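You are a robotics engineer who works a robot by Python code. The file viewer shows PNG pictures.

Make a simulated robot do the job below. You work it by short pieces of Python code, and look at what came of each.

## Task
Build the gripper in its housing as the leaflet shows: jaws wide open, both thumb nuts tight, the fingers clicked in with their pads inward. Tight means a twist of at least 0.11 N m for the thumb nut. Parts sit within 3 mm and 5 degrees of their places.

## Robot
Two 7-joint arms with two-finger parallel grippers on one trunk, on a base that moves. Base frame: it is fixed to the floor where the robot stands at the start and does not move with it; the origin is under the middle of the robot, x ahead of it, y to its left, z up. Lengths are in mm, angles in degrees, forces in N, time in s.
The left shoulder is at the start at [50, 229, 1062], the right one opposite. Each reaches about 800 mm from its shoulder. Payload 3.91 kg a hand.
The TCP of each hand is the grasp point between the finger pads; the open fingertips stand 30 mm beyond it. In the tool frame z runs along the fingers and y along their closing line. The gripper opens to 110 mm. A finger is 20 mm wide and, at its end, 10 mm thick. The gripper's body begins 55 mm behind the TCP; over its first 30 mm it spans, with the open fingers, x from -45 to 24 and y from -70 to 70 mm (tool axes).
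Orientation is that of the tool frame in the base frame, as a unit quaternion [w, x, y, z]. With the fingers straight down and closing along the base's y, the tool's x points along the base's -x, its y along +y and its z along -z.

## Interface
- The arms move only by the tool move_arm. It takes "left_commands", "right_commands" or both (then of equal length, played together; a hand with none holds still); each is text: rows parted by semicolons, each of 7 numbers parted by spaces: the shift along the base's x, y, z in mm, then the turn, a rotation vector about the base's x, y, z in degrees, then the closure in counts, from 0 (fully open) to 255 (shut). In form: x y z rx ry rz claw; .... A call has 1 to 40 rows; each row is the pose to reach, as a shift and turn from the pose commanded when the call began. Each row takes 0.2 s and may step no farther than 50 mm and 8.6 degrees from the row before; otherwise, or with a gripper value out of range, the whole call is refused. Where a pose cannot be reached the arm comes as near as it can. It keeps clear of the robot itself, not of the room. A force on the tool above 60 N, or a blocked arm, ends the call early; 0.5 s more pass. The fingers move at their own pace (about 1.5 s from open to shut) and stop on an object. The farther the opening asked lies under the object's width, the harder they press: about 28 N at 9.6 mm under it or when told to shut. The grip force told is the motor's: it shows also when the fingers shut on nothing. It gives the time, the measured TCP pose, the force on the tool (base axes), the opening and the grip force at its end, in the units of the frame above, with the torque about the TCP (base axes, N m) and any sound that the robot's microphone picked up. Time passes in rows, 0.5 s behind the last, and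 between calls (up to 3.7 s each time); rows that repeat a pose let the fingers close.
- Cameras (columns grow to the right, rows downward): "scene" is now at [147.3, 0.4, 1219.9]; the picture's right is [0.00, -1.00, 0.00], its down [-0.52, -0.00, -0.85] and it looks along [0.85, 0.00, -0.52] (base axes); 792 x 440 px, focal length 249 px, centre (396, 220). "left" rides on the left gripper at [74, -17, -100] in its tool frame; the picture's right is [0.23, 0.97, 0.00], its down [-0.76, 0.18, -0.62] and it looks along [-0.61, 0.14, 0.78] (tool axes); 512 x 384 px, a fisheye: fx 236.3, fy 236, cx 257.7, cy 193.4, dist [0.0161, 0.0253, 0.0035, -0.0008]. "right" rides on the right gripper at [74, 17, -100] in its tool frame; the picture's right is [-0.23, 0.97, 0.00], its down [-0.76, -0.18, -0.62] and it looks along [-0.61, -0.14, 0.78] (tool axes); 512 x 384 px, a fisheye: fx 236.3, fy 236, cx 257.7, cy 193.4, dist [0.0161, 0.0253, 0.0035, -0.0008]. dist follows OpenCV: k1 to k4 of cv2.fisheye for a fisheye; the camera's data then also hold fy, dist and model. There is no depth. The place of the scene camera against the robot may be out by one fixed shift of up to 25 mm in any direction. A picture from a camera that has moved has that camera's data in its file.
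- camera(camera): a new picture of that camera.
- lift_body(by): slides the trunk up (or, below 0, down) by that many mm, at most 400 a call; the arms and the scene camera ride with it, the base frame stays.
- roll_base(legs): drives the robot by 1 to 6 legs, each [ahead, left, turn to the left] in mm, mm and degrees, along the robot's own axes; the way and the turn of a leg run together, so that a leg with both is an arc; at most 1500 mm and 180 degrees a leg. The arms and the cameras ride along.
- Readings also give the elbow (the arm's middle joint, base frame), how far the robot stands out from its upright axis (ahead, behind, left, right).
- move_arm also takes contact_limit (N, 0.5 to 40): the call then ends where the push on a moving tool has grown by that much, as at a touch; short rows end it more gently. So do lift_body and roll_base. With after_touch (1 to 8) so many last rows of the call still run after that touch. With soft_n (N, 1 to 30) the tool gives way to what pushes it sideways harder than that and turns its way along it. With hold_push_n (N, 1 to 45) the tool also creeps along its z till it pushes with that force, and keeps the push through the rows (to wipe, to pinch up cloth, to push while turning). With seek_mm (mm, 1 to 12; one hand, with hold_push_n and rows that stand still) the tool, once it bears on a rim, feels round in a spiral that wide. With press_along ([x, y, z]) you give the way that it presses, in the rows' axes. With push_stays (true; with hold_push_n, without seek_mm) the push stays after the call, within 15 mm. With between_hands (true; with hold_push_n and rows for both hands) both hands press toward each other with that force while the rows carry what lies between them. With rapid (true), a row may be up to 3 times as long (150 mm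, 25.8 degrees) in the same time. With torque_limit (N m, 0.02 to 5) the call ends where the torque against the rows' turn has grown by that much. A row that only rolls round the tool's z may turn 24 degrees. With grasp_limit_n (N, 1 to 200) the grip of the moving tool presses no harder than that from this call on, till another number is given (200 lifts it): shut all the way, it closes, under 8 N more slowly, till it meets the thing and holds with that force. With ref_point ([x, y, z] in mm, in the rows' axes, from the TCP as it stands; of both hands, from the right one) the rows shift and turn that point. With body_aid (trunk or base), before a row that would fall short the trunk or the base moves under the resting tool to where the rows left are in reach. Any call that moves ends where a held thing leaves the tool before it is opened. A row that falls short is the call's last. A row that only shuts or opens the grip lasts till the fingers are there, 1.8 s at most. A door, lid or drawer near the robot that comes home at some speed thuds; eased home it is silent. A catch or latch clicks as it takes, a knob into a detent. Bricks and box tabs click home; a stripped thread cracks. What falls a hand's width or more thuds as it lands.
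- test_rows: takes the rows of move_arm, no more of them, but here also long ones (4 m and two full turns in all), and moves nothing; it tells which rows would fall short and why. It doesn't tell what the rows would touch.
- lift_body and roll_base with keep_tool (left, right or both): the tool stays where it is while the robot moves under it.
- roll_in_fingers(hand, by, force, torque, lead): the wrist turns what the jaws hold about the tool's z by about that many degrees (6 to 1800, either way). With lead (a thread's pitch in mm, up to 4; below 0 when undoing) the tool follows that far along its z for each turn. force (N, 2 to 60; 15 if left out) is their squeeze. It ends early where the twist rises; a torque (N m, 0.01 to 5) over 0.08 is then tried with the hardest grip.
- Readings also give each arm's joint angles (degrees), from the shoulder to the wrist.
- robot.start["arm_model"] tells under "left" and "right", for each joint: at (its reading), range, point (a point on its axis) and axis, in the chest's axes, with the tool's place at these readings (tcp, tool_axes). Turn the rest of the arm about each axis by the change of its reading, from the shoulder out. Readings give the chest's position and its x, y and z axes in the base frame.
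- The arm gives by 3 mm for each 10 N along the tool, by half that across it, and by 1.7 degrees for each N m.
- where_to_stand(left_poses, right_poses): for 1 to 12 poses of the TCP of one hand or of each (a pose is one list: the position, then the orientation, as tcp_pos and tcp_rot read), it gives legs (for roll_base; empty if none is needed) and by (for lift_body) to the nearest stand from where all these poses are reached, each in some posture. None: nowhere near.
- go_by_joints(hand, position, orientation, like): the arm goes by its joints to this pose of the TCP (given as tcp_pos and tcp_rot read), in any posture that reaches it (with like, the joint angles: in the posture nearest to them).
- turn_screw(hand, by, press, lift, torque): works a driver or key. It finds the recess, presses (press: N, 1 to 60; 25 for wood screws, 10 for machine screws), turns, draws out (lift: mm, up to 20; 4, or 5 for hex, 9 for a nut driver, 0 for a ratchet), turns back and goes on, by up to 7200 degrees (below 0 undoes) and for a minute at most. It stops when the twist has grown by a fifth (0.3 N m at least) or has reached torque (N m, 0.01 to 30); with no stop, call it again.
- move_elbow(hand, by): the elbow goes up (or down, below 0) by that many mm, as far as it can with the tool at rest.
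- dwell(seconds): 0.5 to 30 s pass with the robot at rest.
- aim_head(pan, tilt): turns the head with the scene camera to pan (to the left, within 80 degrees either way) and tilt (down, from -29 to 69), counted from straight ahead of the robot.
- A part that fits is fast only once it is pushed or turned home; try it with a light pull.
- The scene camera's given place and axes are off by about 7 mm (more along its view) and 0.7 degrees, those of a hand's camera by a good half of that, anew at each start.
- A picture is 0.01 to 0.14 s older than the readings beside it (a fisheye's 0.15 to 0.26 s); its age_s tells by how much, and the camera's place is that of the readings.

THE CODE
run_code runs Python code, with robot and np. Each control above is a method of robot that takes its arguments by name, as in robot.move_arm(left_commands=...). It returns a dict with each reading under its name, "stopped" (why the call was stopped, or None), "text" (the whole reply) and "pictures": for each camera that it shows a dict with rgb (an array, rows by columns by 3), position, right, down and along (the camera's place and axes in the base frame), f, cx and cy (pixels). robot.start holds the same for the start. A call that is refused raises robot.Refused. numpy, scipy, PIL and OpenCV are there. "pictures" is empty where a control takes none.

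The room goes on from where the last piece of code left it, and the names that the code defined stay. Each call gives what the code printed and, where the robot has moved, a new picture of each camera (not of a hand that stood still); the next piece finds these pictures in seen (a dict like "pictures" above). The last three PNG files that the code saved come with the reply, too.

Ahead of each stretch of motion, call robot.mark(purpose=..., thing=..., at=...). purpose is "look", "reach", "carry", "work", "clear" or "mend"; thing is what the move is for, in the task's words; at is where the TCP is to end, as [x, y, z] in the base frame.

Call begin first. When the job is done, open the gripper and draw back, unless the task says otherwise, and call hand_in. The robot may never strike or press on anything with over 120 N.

Request:
begin()

```text
The code runs in /workdir/runs/start0.
t: 0.0
left_tcp_pos: [379.3, 173.0, 1095.4]
left_tcp_rot: [0.0, 0.0, 1.0, 0.0]
left_wrist_force: [0.2, 0.3, -0.4]
left_moment: [0.0, 0.02, -0.01]
left_gripper_width: 109.9
left_grasp_force: 0.2
left_joint angles: [109.7, 41.8, -71.6, 105.4, -65.4, 115.2, -108.3]
left_elbow: [279.3, 422.7, 1146.3]
right_tcp_pos: [389.3, -545.9, 1013.9]
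right_tcp_rot: [-0.001, 0.001, 1.0, 0.0]
right_wrist_force: [0.1, -0.1, 0.4]
right_moment: [-0.01, -0.01, 0.01]
right_gripper_width: 110.3
right_grasp_force: 0.2
right_joint angles: [101.6, 1.5, 77.1, 82.3, 79.8, 103.8, 93.6]
right_elbow: [352.8, -255.6, 1127.0]
trunk travel left (down, up): [-282.0, 221.0]
robot x, y, heading: [-1.2, 3.7, 0.0]
stands out: [435.0, 295.0, 489.0, 616.0]
chest position: [-0.3, -0.4, 1061.8]
chest axes: [[1.0, 0.0, 0.0], [0.0, 1.0, 0.0], [0.0, 0.0, 1.0]]
head pan, tilt: [0.2, 31.6]
at 0 s; pictures: scene, right, left
```

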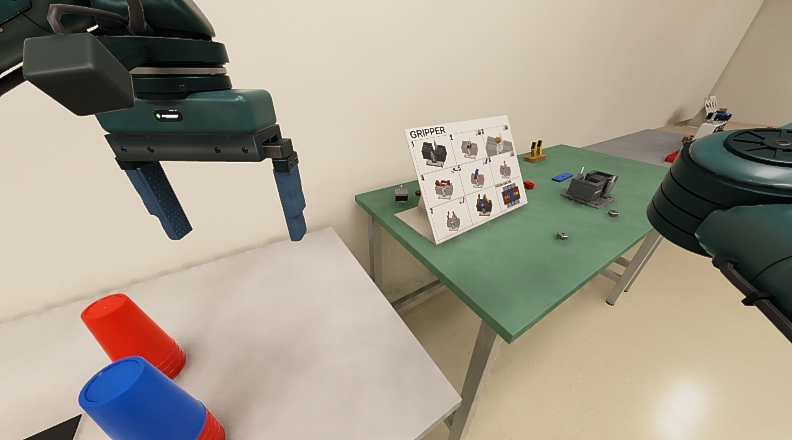

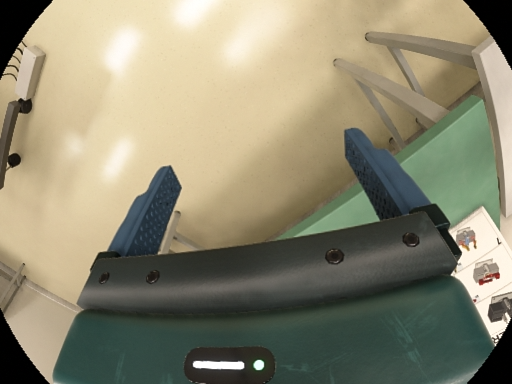

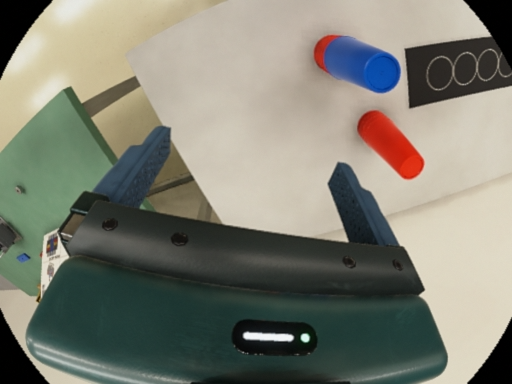

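```python
import numpy as np, cv2, json
from PIL import Image
s=robot.start
print(s.keys())
for k,v in s.items():
    if k not in ('pictures','text'): print(k, v)
for c,p in s['pictures'].items():
    print(c,{k:(v if k!='rgb' else v.shape) for k,v in p.items()})
im=Image.fromarray(s['pictures']['scene']['rgb'])
im.crop((340,90,700,360)).resize((1440,1080),Image.LANCZOS).save('a.png')
print([m for m in dir(robot) if not m.startswith('_')])
```

```text
dict_keys(['stopped', 'text', 't', 'left_tcp_pos', 'left_tcp_rot', 'left_wrist_force', 'left_moment', 'left_gripper_width', 'left_grasp_force', 'left_joint angles', 'left_elbow', 'right_tcp_pos', 'right_tcp_rot', 'right_wrist_force', 'right_moment', 'right_gripper_width', 'right_grasp_force', 'right_joint angles', 'right_elbow', 'trunk travel left (down, up)', 'robot x, y, heading', 'stands out', 'chest position', 'chest axes', 'head pan, tilt', 'pictures', 'arm_model'])
stopped None
t 0.0
left_tcp_pos [379.3, 173.0, 1095.4]
left_tcp_rot [0.0, 0.0, 1.0, 0.0]
left_wrist_force [0.2, 0.3, -0.4]
left_moment [0.0, 0.02, -0.01]
left_gripper_width 109.9
left_grasp_force 0.2
left_joint angles [109.7, 41.8, -71.6, 105.4, -65.4, 115.2, -108.3]
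left_elbow [279.3, 422.7, 1146.3]
right_tcp_pos [389.3, -545.9, 1013.9]
right_tcp_rot [-0.001, 0.001, 1.0, 0.0]
right_wrist_force [0.1, -0.1, 0.4]
right_moment [-0.01, -0.01, 0.01]
right_gripper_width 110.3
right_grasp_force 0.2
right_joint angles [101.6, 1.5, 77.1, 82.3, 79.8, 103.8, 93.6]
right_elbow [352.8, -255.6, 1127.0]
trunk travel left (down, up) [-282.0, 221.0]
robot x, y, heading [-1.2, 3.7, 0.0]
stands out [435.0, 295.0, 489.0, 616.0]
chest position [-0.3, -0.4, 1061.8]
chest axes [[1.0, 0.0, 0.0], [0.0, 1.0, 0.0], [0.0, 0.0, 1.0]]
head pan, tilt [0.2, 31.6]
arm_model {'left': {'at': [109.69, 41.84, -71.6, 105.41, -65.35, 115.16, -108.32], 'range': [[-66.0, 170.0], [-23.0, 147.0], [-147.0, 147.0], [2.0, 144.0], [-164.0, 164.0], [-115.0, 115.0], [-172.0, 172.0]], 'point': [[50.0, 164.6, 0.0], [50.0, 229.0, 0.0], [115.2, 291.0, 23.3], [277.2, 421.6, 88.0], [320.8, 348.3, 136.4], [379.1, 173.1, 223.2], [379.1, 173.1, 168.2]], 'axis': [[0.0, -1.0, 0.0], [-0.337, 0.0, 0.9415], [-0.7014, -0.667, -0.251], [0.5179, -0.2351, -0.8225], [-0.2857, 0.8587, -0.4254], [0.9488, 0.3158, 0.0002], [-0.0003, 0.0002, 1.0]], 'slides': [False, False, False, False, False, False, False], 'tcp': [379.1, 173.1, 33.2], 'tool_axes': [[-1.0, -0.0015, -0.0003], [-0.0015, 1.0, -0.0002], [0.0003, -0.0002, -1.0]]}, 'right': {'at': [101.65, 1.53, 77.09, 82.35, 79.81, 103.78, 93.57], 'range': [[-66.0, 170.0], [-23.0, 147.0], [-147.0, 147.0], [2.0, 144.0], [-164.0, 164.0], [-115.0, 115.0], [-172.0, 172.0]], 'point': [[50.0, -164.6, 0.0], [50.0, -229.0, 0.0], [141.1, -231.5, 18.8], [352.1, -256.8, 66.8], [377.5, -347.8, 93.2], [389.8, -545.5, 141.8], [389.8, -545.5, 86.8]], 'axis': [[0.0, -1.0, 0.0], [0.2019, 0.0, -0.9794], [0.9791, -0.0267, 0.2018], [0.1909, -0.2234, -0.9558], [0.0604, -0.9692, 0.2386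], [0.9981, 0.0621, -0.0002], [-0.0002, -0.0004, -1.0]], 'slides': [False, False, False, False, False, False, False], 'tcp': [389.8, -545.6, -48.2], 'tool_axes': [[-1.0, 0.0002, 0.0002], [0.0002, 1.0, -0.0004], [-0.0002, -0.0004, -1.0]]}}
scene {'position': array([1.4730e+02, 4.0000e-01, 1.2199e+03]), 'right': array([ 0.0033, -1.    ,  0.    ]), 'down': array([-0.5237, -0.0017, -0.8519]), 'along': array([ 0.8519,  0.0028, -0.5237]), 'f': 249.2, 'cx': 396.0, 'cy': 220.0, 'age_s': 0.025, 'rgb': (440, 792, 3)}
right {'position': array([ 315.1, -527.1, 1115.8]), 'right': array([ 2.275e-01,  9.738e-01, -6.000e-04]), 'down': array([ 0.7615, -0.1775,  0.6233]), 'along': array([ 0.607 , -0.1423, -0.7819]), 'f': 236.3, 'cx': 257.7, 'cy': 193.4, 'fy': 236.0, 'dist': array([ 0.0161,  0.0253,  0.0035, -0.0008]), 'model': 'fisheye', 'age_s': 0.248, 'rgb': (384, 512, 3)}
left {'position': array([ 306.5,  154.8, 1195.1]), 'right': array([-0.2285,  0.9735, -0.0012]), 'down': array([0.7611, 0.1794, 0.6234]), 'along': array([ 0.6071,  0.1415, -0.7819]), 'f': 236.3, 'cx': 257.7, 'cy': 193.4, 'fy': 236.0, 'dist': array([ 0.0161,  0.0253,  0.0035, -0.0008]), 'model': 'fisheye', 'age_s': 0.252, 'rgb': (384, 512, 3)}
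['Refused', 'start']
at 0 s; pictures: a.png
```

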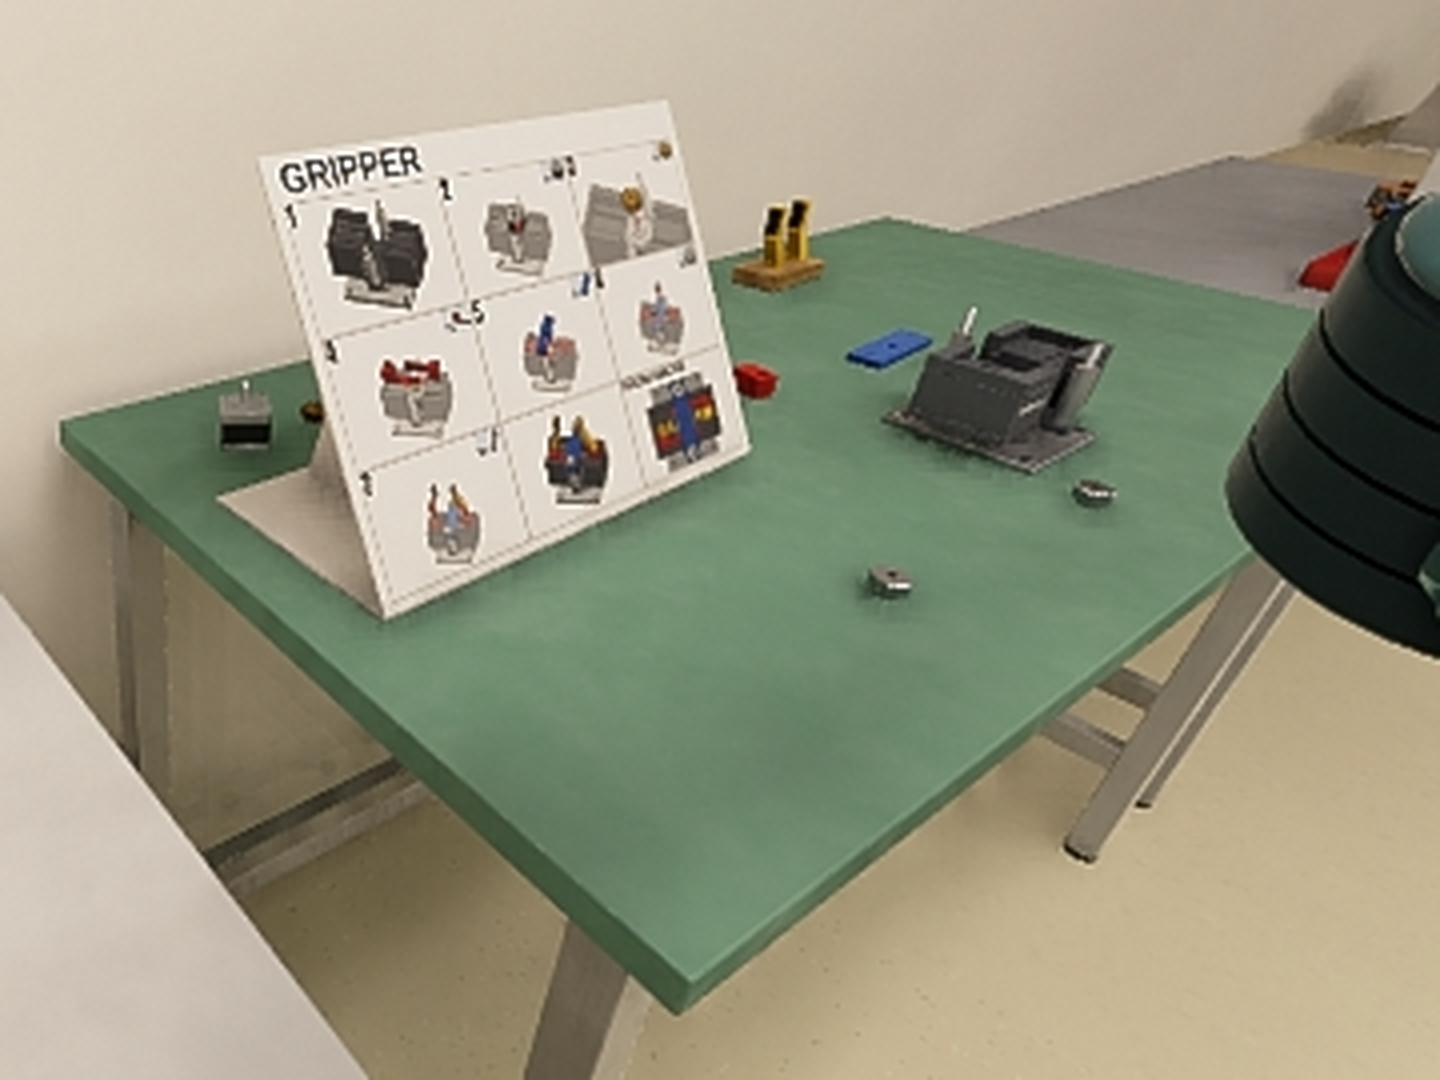

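```python
from scipy.spatial.transform import Rotation as Rot
def ray(p,u,v):
    if p.get('model')=='fisheye':
        K=np.array([[p['f'],0,p['cx']],[0,p['fy'],p['cy']],[0,0,1.]])
        xd=(u-p['cx'])/p['f']; yd=(v-p['cy'])/p['fy']
        td=np.hypot(xd,yd); k=p['dist']; t=td
        for _ in range(20):
            t=t-(t*(1+k[0]*t**2+k[1]*t**4+k[2]*t**6+k[3]*t**8)-td)/(1+3*k[0]*t**2+5*k[1]*t**4+7*k[2]*t**6+9*k[3]*t**8)
        sc=np.sin(t)/td if td>1e-9 else 1
        d=np.array([xd*sc,yd*sc,np.cos(t)])
    else:
        d=np.array([(u-p['cx'])/p['f'],(v-p['cy'])/p['f'],1.])
    w=d[0]*np.array(p['right'])+d[1]*np.array(p['down'])+d[2]*np.array(p['along'])
    return np.array(p['position'],float), w/np.linalg.norm(w)
def proj(p,X):
    X=np.atleast_2d(np.array(X,float))-np.array(p['position'])
    x=X@np.array(p['right']); y=X@np.array(p['down']); z=X@np.array(p['along'])
    if p.get('model')=='fisheye':
        r=np.hypot(x,y); t=np.arctan2(r,z); k=p['dist']
        td=t*(1+k[0]*t**2+k[1]*t**4+k[2]*t**6+k[3]*t**8)
        o=np.stack([p['cx']+p['f']*td*x/np.maximum(r,1e-9),p['cy']+p['fy']*td*y/np.maximum(r,1e-9)],1)
    else:
        o=np.stack([p['cx']+p['f']*x/z,p['cy']+p['f']*y/z],1)
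    return o[0] if len(o)==1 else o
def onz(p,u,v,z):
    o,d=ray(p,u,v); return o+d*(z-o[2])/d[2]
def tri(obs):
    A=np.zeros((3,3)); b=np.zeros(3); R=[]
    for p,u,v in obs:
        o,d=ray(p,u,v); M=np.eye(3)-np.outer(d,d); A+=M; b+=M@o; R.append((o,M))
    X=np.linalg.solve(A,b)
    return X,[round(float(np.linalg.norm(M@(X-o))),1) for o,M in R]
np.set_printoptions(precision=2,suppress=True)
P0=s['pictures']
X,r=tri([(P0['scene'],512,335),(P0['left'],69,87),(P0['right'],483,97)]); print(X,r)
zt=X[2]
for n,(u,v) in dict(c0=(512,335),c1=(355,196),c2=(562,144),e=(650,230),e2=(668,167),hous=(590,198),nut1=(562,237),nut2=(613,214),motor=(401,201),fing=(535,160),leafL=(436,244),leafR=(527,203)).items():
    print(n,onz(P0['scene'],u,v,zt))
X,r=tri([(P0['scene'],461,399),(P0['left'],128,55)]); print('white corner',X,r)
for u,v in [(461,399),(331,227),(412,439)]: print(onz(P0['scene'],u,v,X[2]))
```

```text
[ 429.2  -191.37  815.47] [17.4, 12.8, 8.8]
c0 [ 417.16 -204.05  815.47]
c1 [973.09 153.77 815.47]
c2 [ 1701.05 -1015.41   815.47]
e [ 752.08 -736.52  815.47]
e2 [ 1288.96 -1284.67   815.47]
hous [ 959.52 -698.95  815.47]
nut1 [ 716.17 -460.78  815.47]
nut2 [ 844.45 -697.2   815.47]
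motor [933.6  -14.71 815.47]
fing [1391.16 -703.61  815.47]
leafL [ 682.76 -105.01  815.47]
leafR [ 919.85 -453.7   815.47]
white corner [ 394.76 -135.27  641.1 ] [5.2, 5.2]
[ 390.21 -131.74  641.1 ]
[1031.23  278.99  641.1 ]
[325.57 -28.21 641.1 ]
at 0 s; pictures: none, as the robot has not moved
```

```python
def cam(c):
    return robot.camera(camera=c)['pictures'][c]
def zoom(p,box,k,name,grid=0,pts=None):
    from PIL import ImageDraw
    rgb=p['rgb'] if isinstance(p,dict) else p
    im=Image.fromarray(np.clip(rgb,0,255).astype(np.uint8)).crop(box)
    im=im.resize((int(im.width*k),int(im.height*k)),Image.BICUBIC)
    d=ImageDraw.Draw(im)
    if grid:
        for u in range((box[0]//grid+1)*grid,box[2],grid):
            x=(u-box[0]+.5)*k; d.line([(x,0),(x,8)],fill=(255,0,255)); d.text((x+2,8),str(u),fill=(255,0,255))
        for v in range((box[1]//grid+1)*grid,box[3],grid):
            y=(v-box[1]+.5)*k; d.line([(0,y),(8,y)],fill=(255,0,255)); d.text((10,y-5),str(v),fill=(255,0,255))
    if pts is not None:
        for u,v in np.atleast_2d(pts):
            x=(u-box[0]+.5)*k; y=(v-box[1]+.5)*k
            d.ellipse([x-2,y-2,x+2,y+2],outline=(0,255,255))
    im.save(name)
P1={c:cam(c) for c in ('scene','left','right')}
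for c,p in P1.items(): print(c,p['position'],p['along'])
zoom(P1['left'],(0,0,256,300),4,'l.png',20)
zoom(P1['right'],(256,0,512,384),3,'r.png',20)
```

```text
scene [ 147.3    0.4 1219.9] [ 0.85  0.   -0.52]
left [ 306.5  154.8 1195.1] [ 0.61  0.14 -0.78]
right [ 315.1 -527.1 1115.8] [ 0.61 -0.14 -0.78]
at 0 s; pictures: l.png, r.png
```

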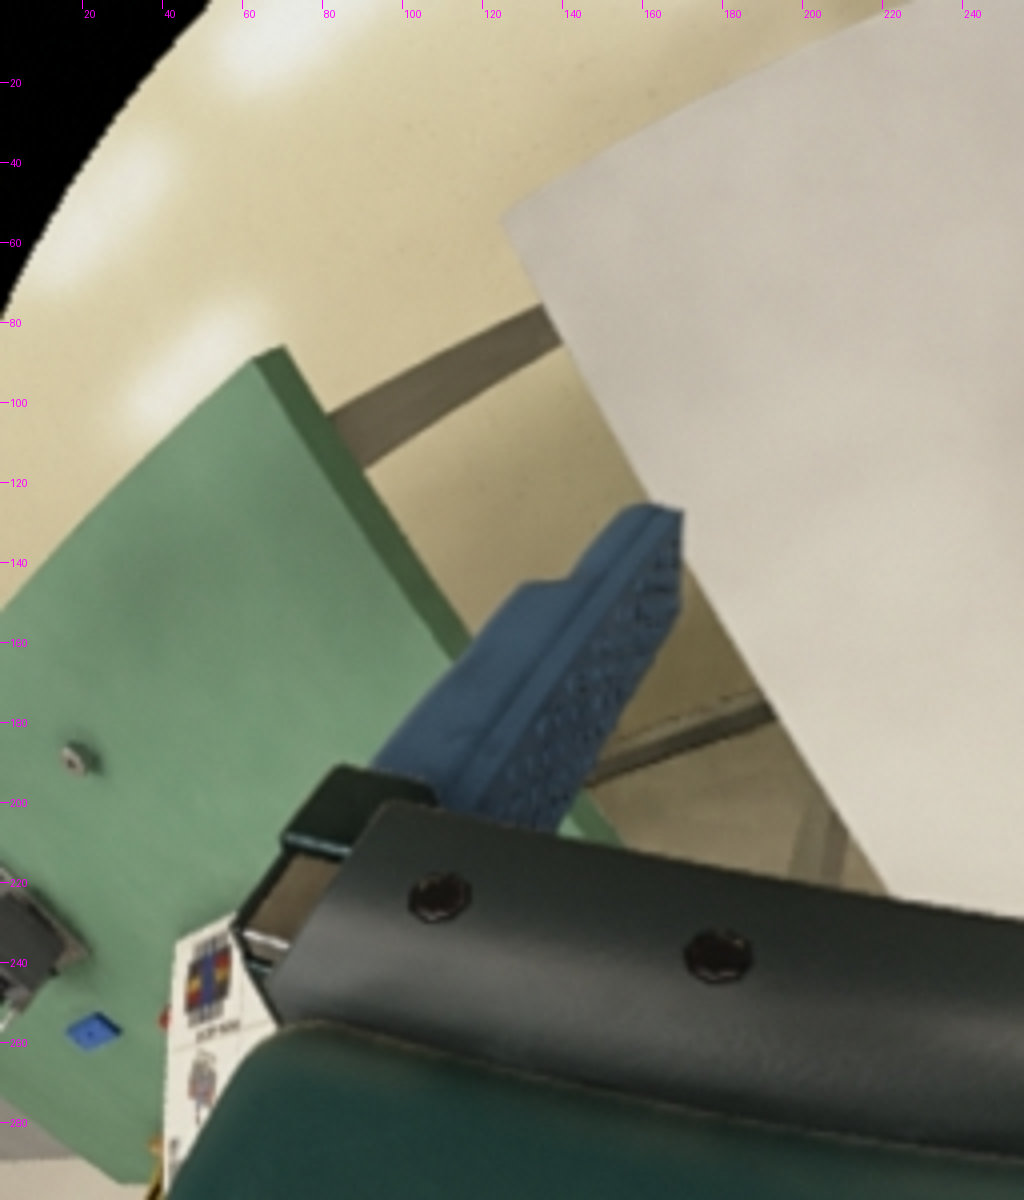

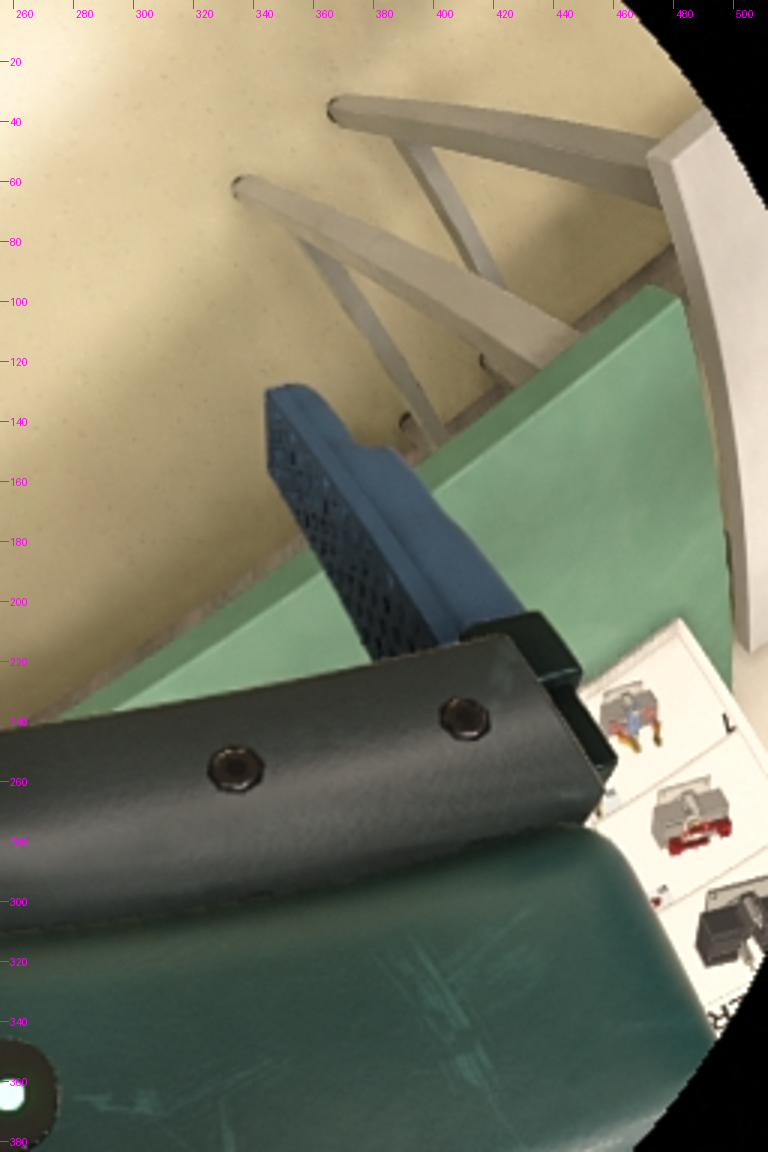

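```python
print(tri([(P1['scene'],512,335),(P1['left'],63,89),(P1['right'],482,98.5)]))
print(tri([(P1['left'],63,89),(P1['right'],482,98.5)]))
print('white',tri([(P1['scene'],461,399),(P1['left'],124.5,53),(P1['right'],479,54)]))
print('white',tri([(P1['left'],124.5,53),(P1['right'],479,54)]))
print('nut',tri([(P1['scene'],562,234),(P1['left'],17.5,189)]))
print('leaf',tri([(P1['scene'],436,244),(P1['right'],482,206)]))
print('feet',onz(P1['right'],335,62,0),onz(P1['right'],367,36,0),onz(P1['right'],391,141,0),onz(P1['scene'],610,304,0))
```

```text
(array([ 430.17, -196.11,  819.34]), [15.7, 9.6, 8.1])
(array([ 436.71, -188.08,  821.3 ]), [0.4, 0.4])
white (array([ 374.59, -109.26,  718.56]), [16.7, 7.9, 9.5])
white (array([ 381.78, -104.66,  722.49]), [0.3, 0.3])
nut (array([ 770.19, -500.43,  791.71]), [3.0, 3.0])
leaf (array([ 674.72, -102.49,  830.86]), [7.4, 7.4])
feet [ 508.77 -208.13    0.  ] [401.81 -37.76   0.  ] [981.9   94.66   0.  ] [ 1167.63 -1288.2      0.  ]
at 0 s; pictures: none, as the robot has not moved
```

```python
for u,v in [(25,107),(13,161),(20,280),(75,310),(256,0),(100,0),(400,0),(177,213)]:
    print((u,v),onz(P1['right'],u,v,0))
zt=821.3
for u,v in [(482,98.5),(400,163),(362,190),(295,236)]: print('front',onz(P1['right'],u,v,zt))
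for u,v in [(63,89),(0,152),(112,164)]: print('L',onz(P1['left'],u,v,zt))
print('nut',onz(P1['left'],17.5,189,zt+12),'blue',onz(P1['left'],23,257,zt+5))
print('leaf',onz(P1['right'],482,206,zt))
```

```text
(25, 107) [  168.7  -2000.66     0.  ]
(13, 161) [  437.18 -2505.07     0.  ]
(20, 280) [ 2084.75 -5023.63     0.  ]
(75, 310) [ 2986.36 -4410.91     0.  ]
(256, 0) [ 172.33 -501.75    0.  ]
(100, 0) [  -90.12 -1176.59     0.  ]
(400, 0) [240.13 148.24   0.  ]
(177, 213) [ 1222.62 -1299.35     0.  ]
front [ 436.22 -188.25  821.3 ]
front [ 534.66 -341.95  821.3 ]
front [ 576.33 -408.66  821.3 ]
front [ 660.87 -535.21  821.3 ]
L [ 437.18 -188.24  821.3 ]
L [ 616.42 -466.74  821.3 ]
L [590.04 -89.8  821.3 ]
nut [ 726.26 -437.44  833.3 ] blue [1166.99 -683.28  826.3 ]
leaf [699.42 -78.87 821.3 ]
at 0 s; pictures: none, as the robot has not moved
```

```python
H=np.radians(32.8)
EA=np.array([np.cos(H),np.sin(H),0]); EB=np.array([-np.sin(H),np.cos(H),0]); EZ=np.array([0,0,1.])
C0=np.array([436.7,-188.1,0])
def W(a,b,z): return C0+a*EA+b*EB+z*EZ
def T(X):
    X=np.array(X,float)-C0; return np.array([X@EA,X@EB,X[...,2]]).T
p0=np.array([-1.2,3.7,0]); p1=W(-390,100,0); p2=W(-330,-560,0)
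th=H; d=Rot.from_euler('z',-th/2).apply(p1-p0)/(np.sin(th/2)/(th/2))
d2=p2-p1
legs=[[float(d[0]),float(d[1]),32.8],[float(d2@EA),float(d2@EB),0]]
print(legs)
robot.mark(purpose='reach',thing='gripper housing and parts on the table',at=[float(x) for x in W(50,-387,1095)])
r=robot.roll_base(legs=legs); print(r['text'])
```

```text
[[-36.93842914821229, -326.25227016064474, 32.8], [59.99999999999993, -660.0000000000001, 0]]
t: 9.0
left_tcp_pos: [686.1, -479.9, 1095.8]
left_tcp_rot: [0.0, -0.282, 0.959, 0.0]
left_wrist_force: [-0.2, -0.7, -0.6]
left_moment: [-0.01, -0.02, 0.03]
left_gripper_width: 109.9
left_grasp_force: 0.0
left_joint angles: [109.7, 41.8, -71.6, 105.4, -65.4, 115.2, -108.3]
left_elbow: [465.5, -323.3, 1150.9]
right_tcp_pos: [1083.5, -1079.1, 1013.4]
right_tcp_rot: [0.001, -0.281, 0.96, 0.001]
right_wrist_force: [0.1, 0.2, 0.3]
right_moment: [0.01, 0.01, 0.0]
right_gripper_width: 110.3
right_grasp_force: 0.1
right_joint angles: [101.6, 1.5, 77.1, 82.3, 79.8, 103.8, 93.6]
right_elbow: [899.6, -855.0, 1130.0]
trunk travel left (down, up): [-282.0, 221.0]
robot x, y, heading: [461.9, -828.1, 32.7]
stands out: [435.0, 295.0, 489.0, 616.0]
chest position: [461.4, -830.7, 1062.5]
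chest axes: [[0.8416, 0.5401, 0.0001], [-0.5401, 0.8416, 0.0004], [0.0001, -0.0004, 1.0]]
head pan, tilt: [0.2, 31.6]
at 9 s; pictures: scene, right, left
```

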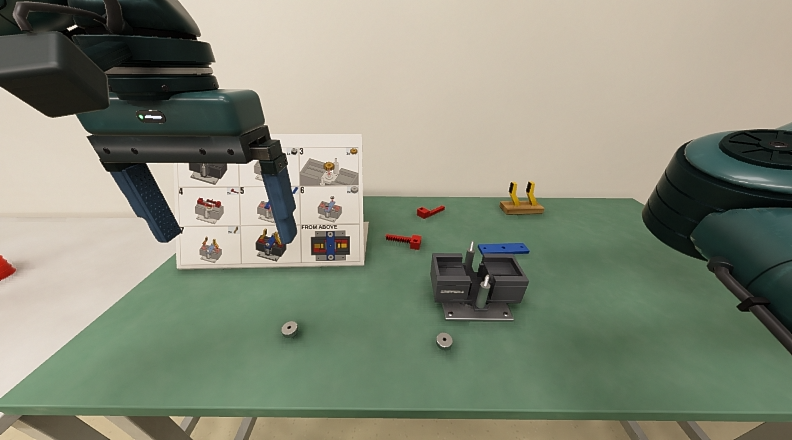

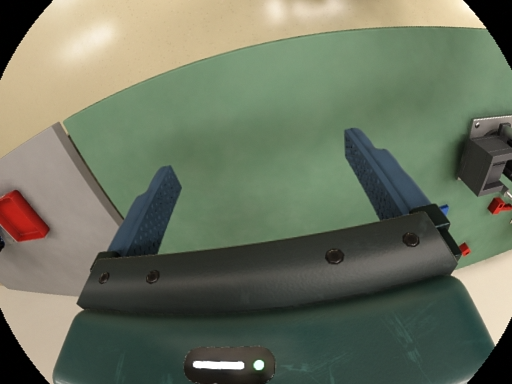

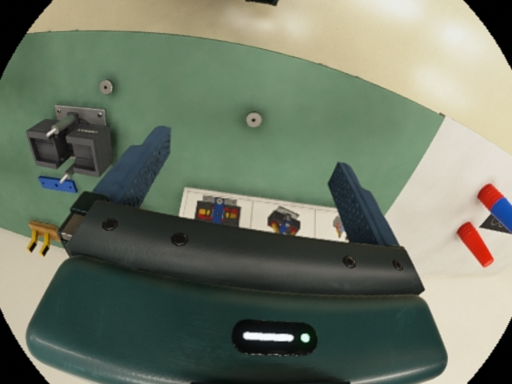

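```python
def camavg(c,n=4):
    ps=[cam(c) for _ in range(n)]
    p=dict(ps[-1]); p['rgb']=np.mean([q['rgb'].astype(float) for q in ps],0); return p
P2={c:camavg(c) for c in ('scene','left','right')}
zoom(P2['scene'],(170,125,380,275),7,'a.png',20)
zoom(P2['scene'],(375,170,565,360),6,'b.png',20)
zoom(P2['left'],(10,70,140,270),6,'c.png',20)
print(robot.camera(camera='scene')['text'])
```

```text
taken
at 9 s; pictures: a.png, b.png, c.png
```

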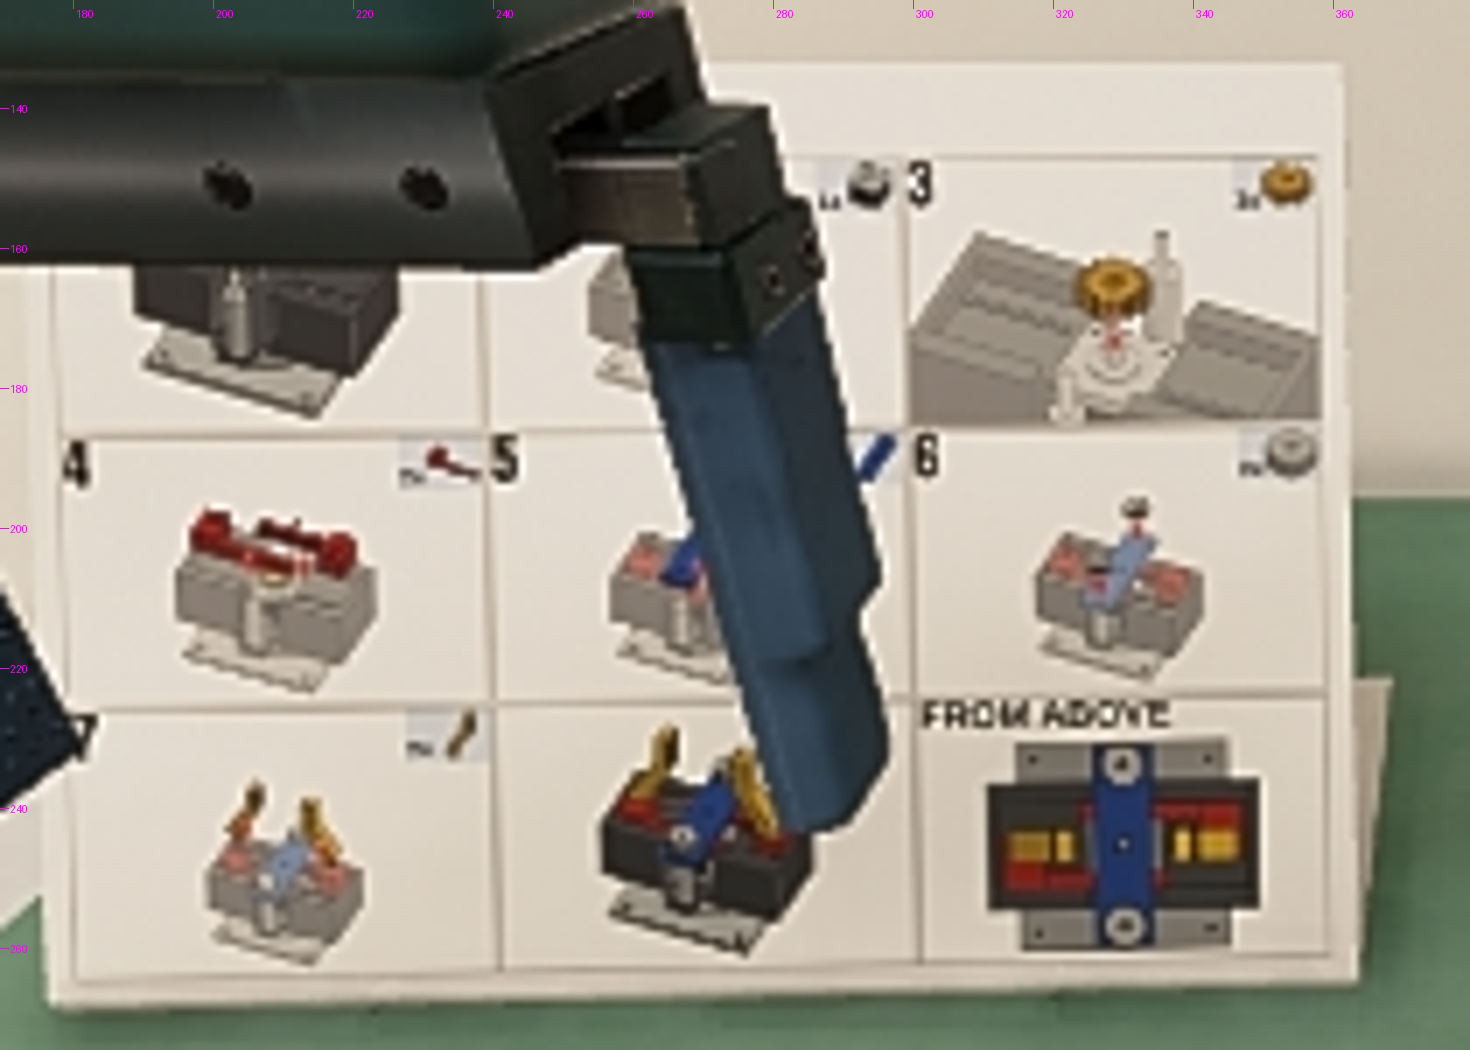

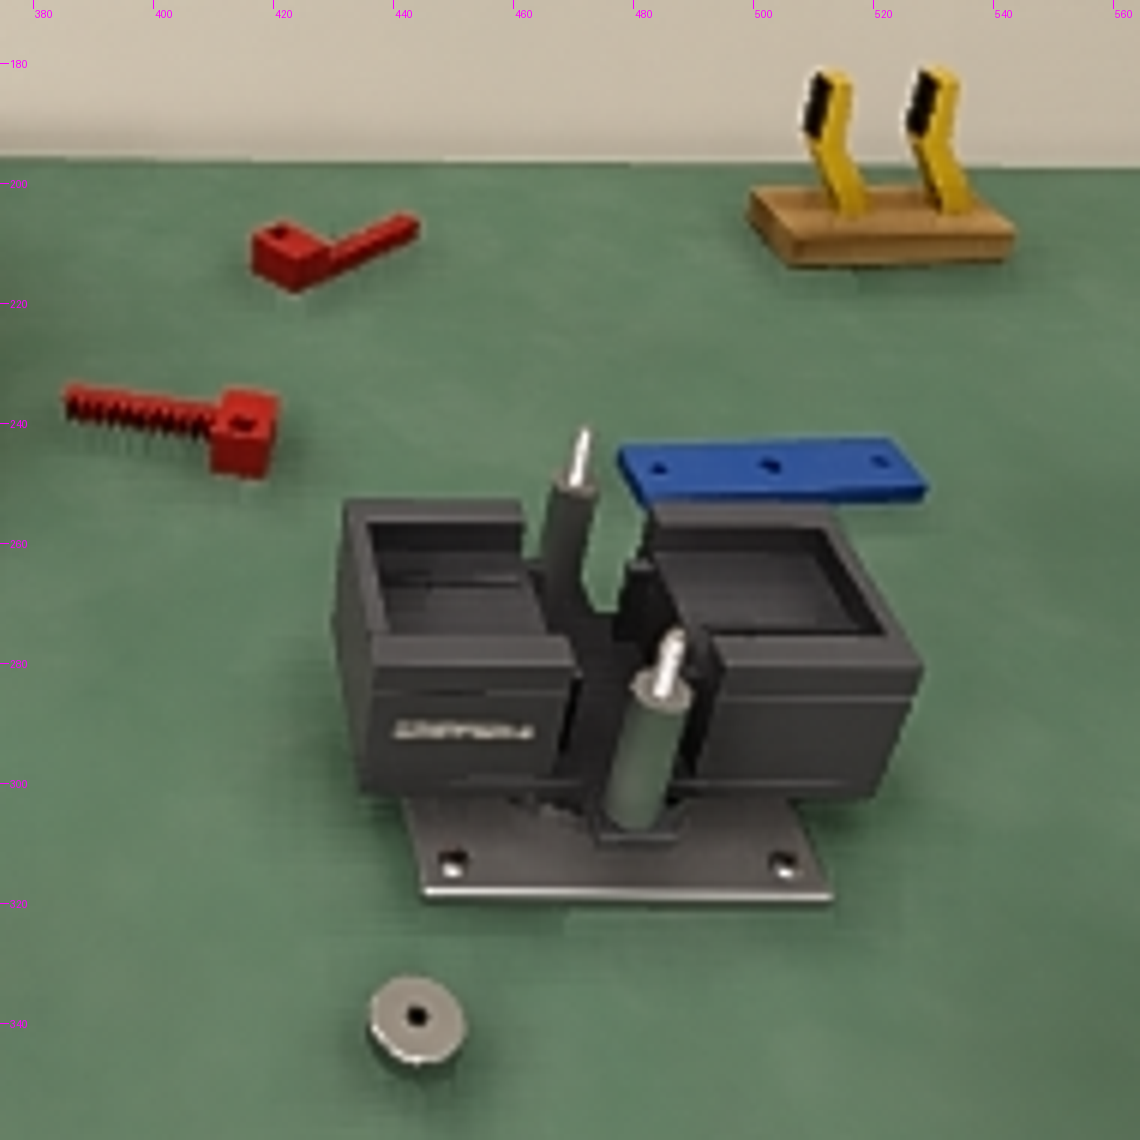

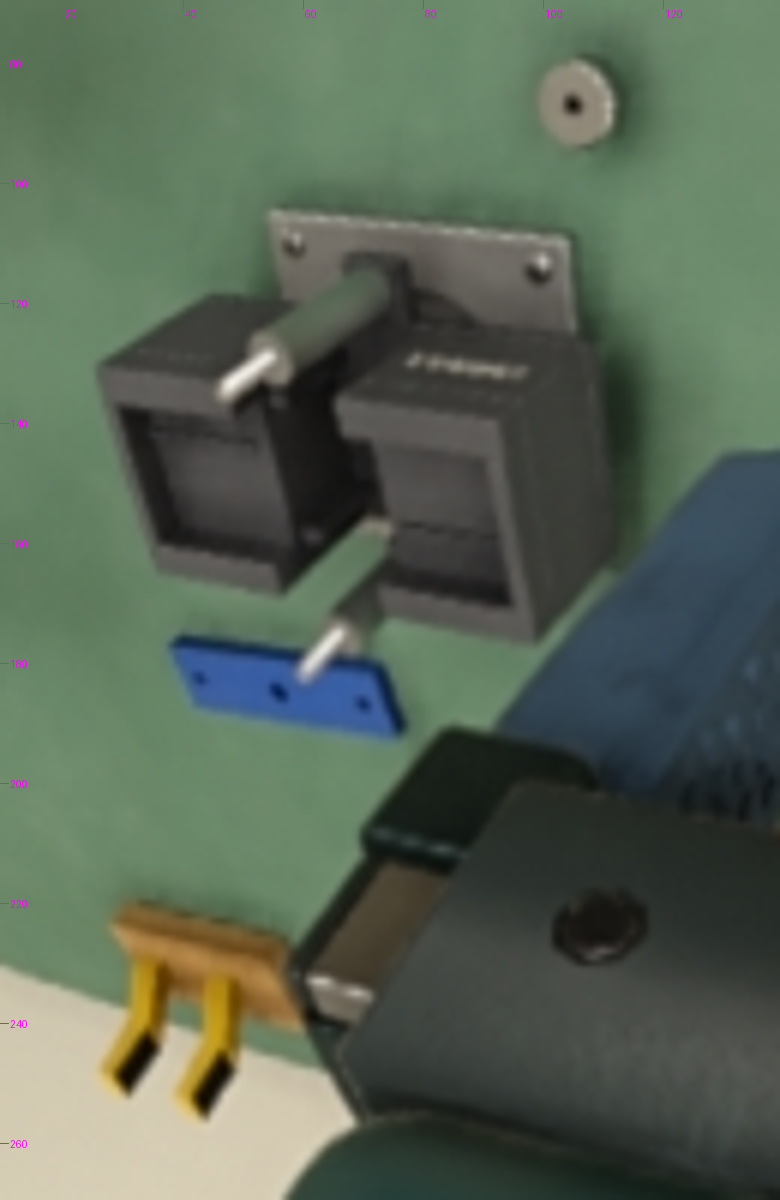

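```python
def Rq(q): return Rot.from_quat([q[1],q[2],q[3],q[0]])
def qR(R):
    q=R.as_quat(); return [float(q[3]),float(q[0]),float(q[1]),float(q[2])]
for rr,PP in ((s,P1),(r,P2)):
    for h in ('left','right'):
        R=Rq(rr[h+'_tcp_rot']); p=PP[h]
        print(h,R.inv().apply(p['position']-np.array(rr[h+'_tcp_pos'])),np.round(R.inv().apply(p['along'])*100,2),np.round(R.inv().apply(p['right'])*100,2))
zoom(P1['scene'],(345,170,445,250),12,'a.png',10)
zoom(P1['scene'],(395,105,545,250),8,'b.png',10)
zoom(P2['right'],(420,90,512,270),6,'c.png',10)
```

```text
left [ 72.8 -18.2 -99.7] [-60.71  14.15  78.19] [22.85 97.35  0.12]
right [  74.44   18.65 -101.75] [-60.88 -14.11  78.07] [-22.56  97.43   0.01]
left [ 72.91 -18.48 -99.  ] [-60.78  14.1   78.15] [22.61 97.41  0.01]
right [  73.7    18.16 -101.96] [-60.53 -14.28  78.3 ] [-22.61  97.42   0.29]
at 9 s; pictures: a.png, b.png, c.png
```

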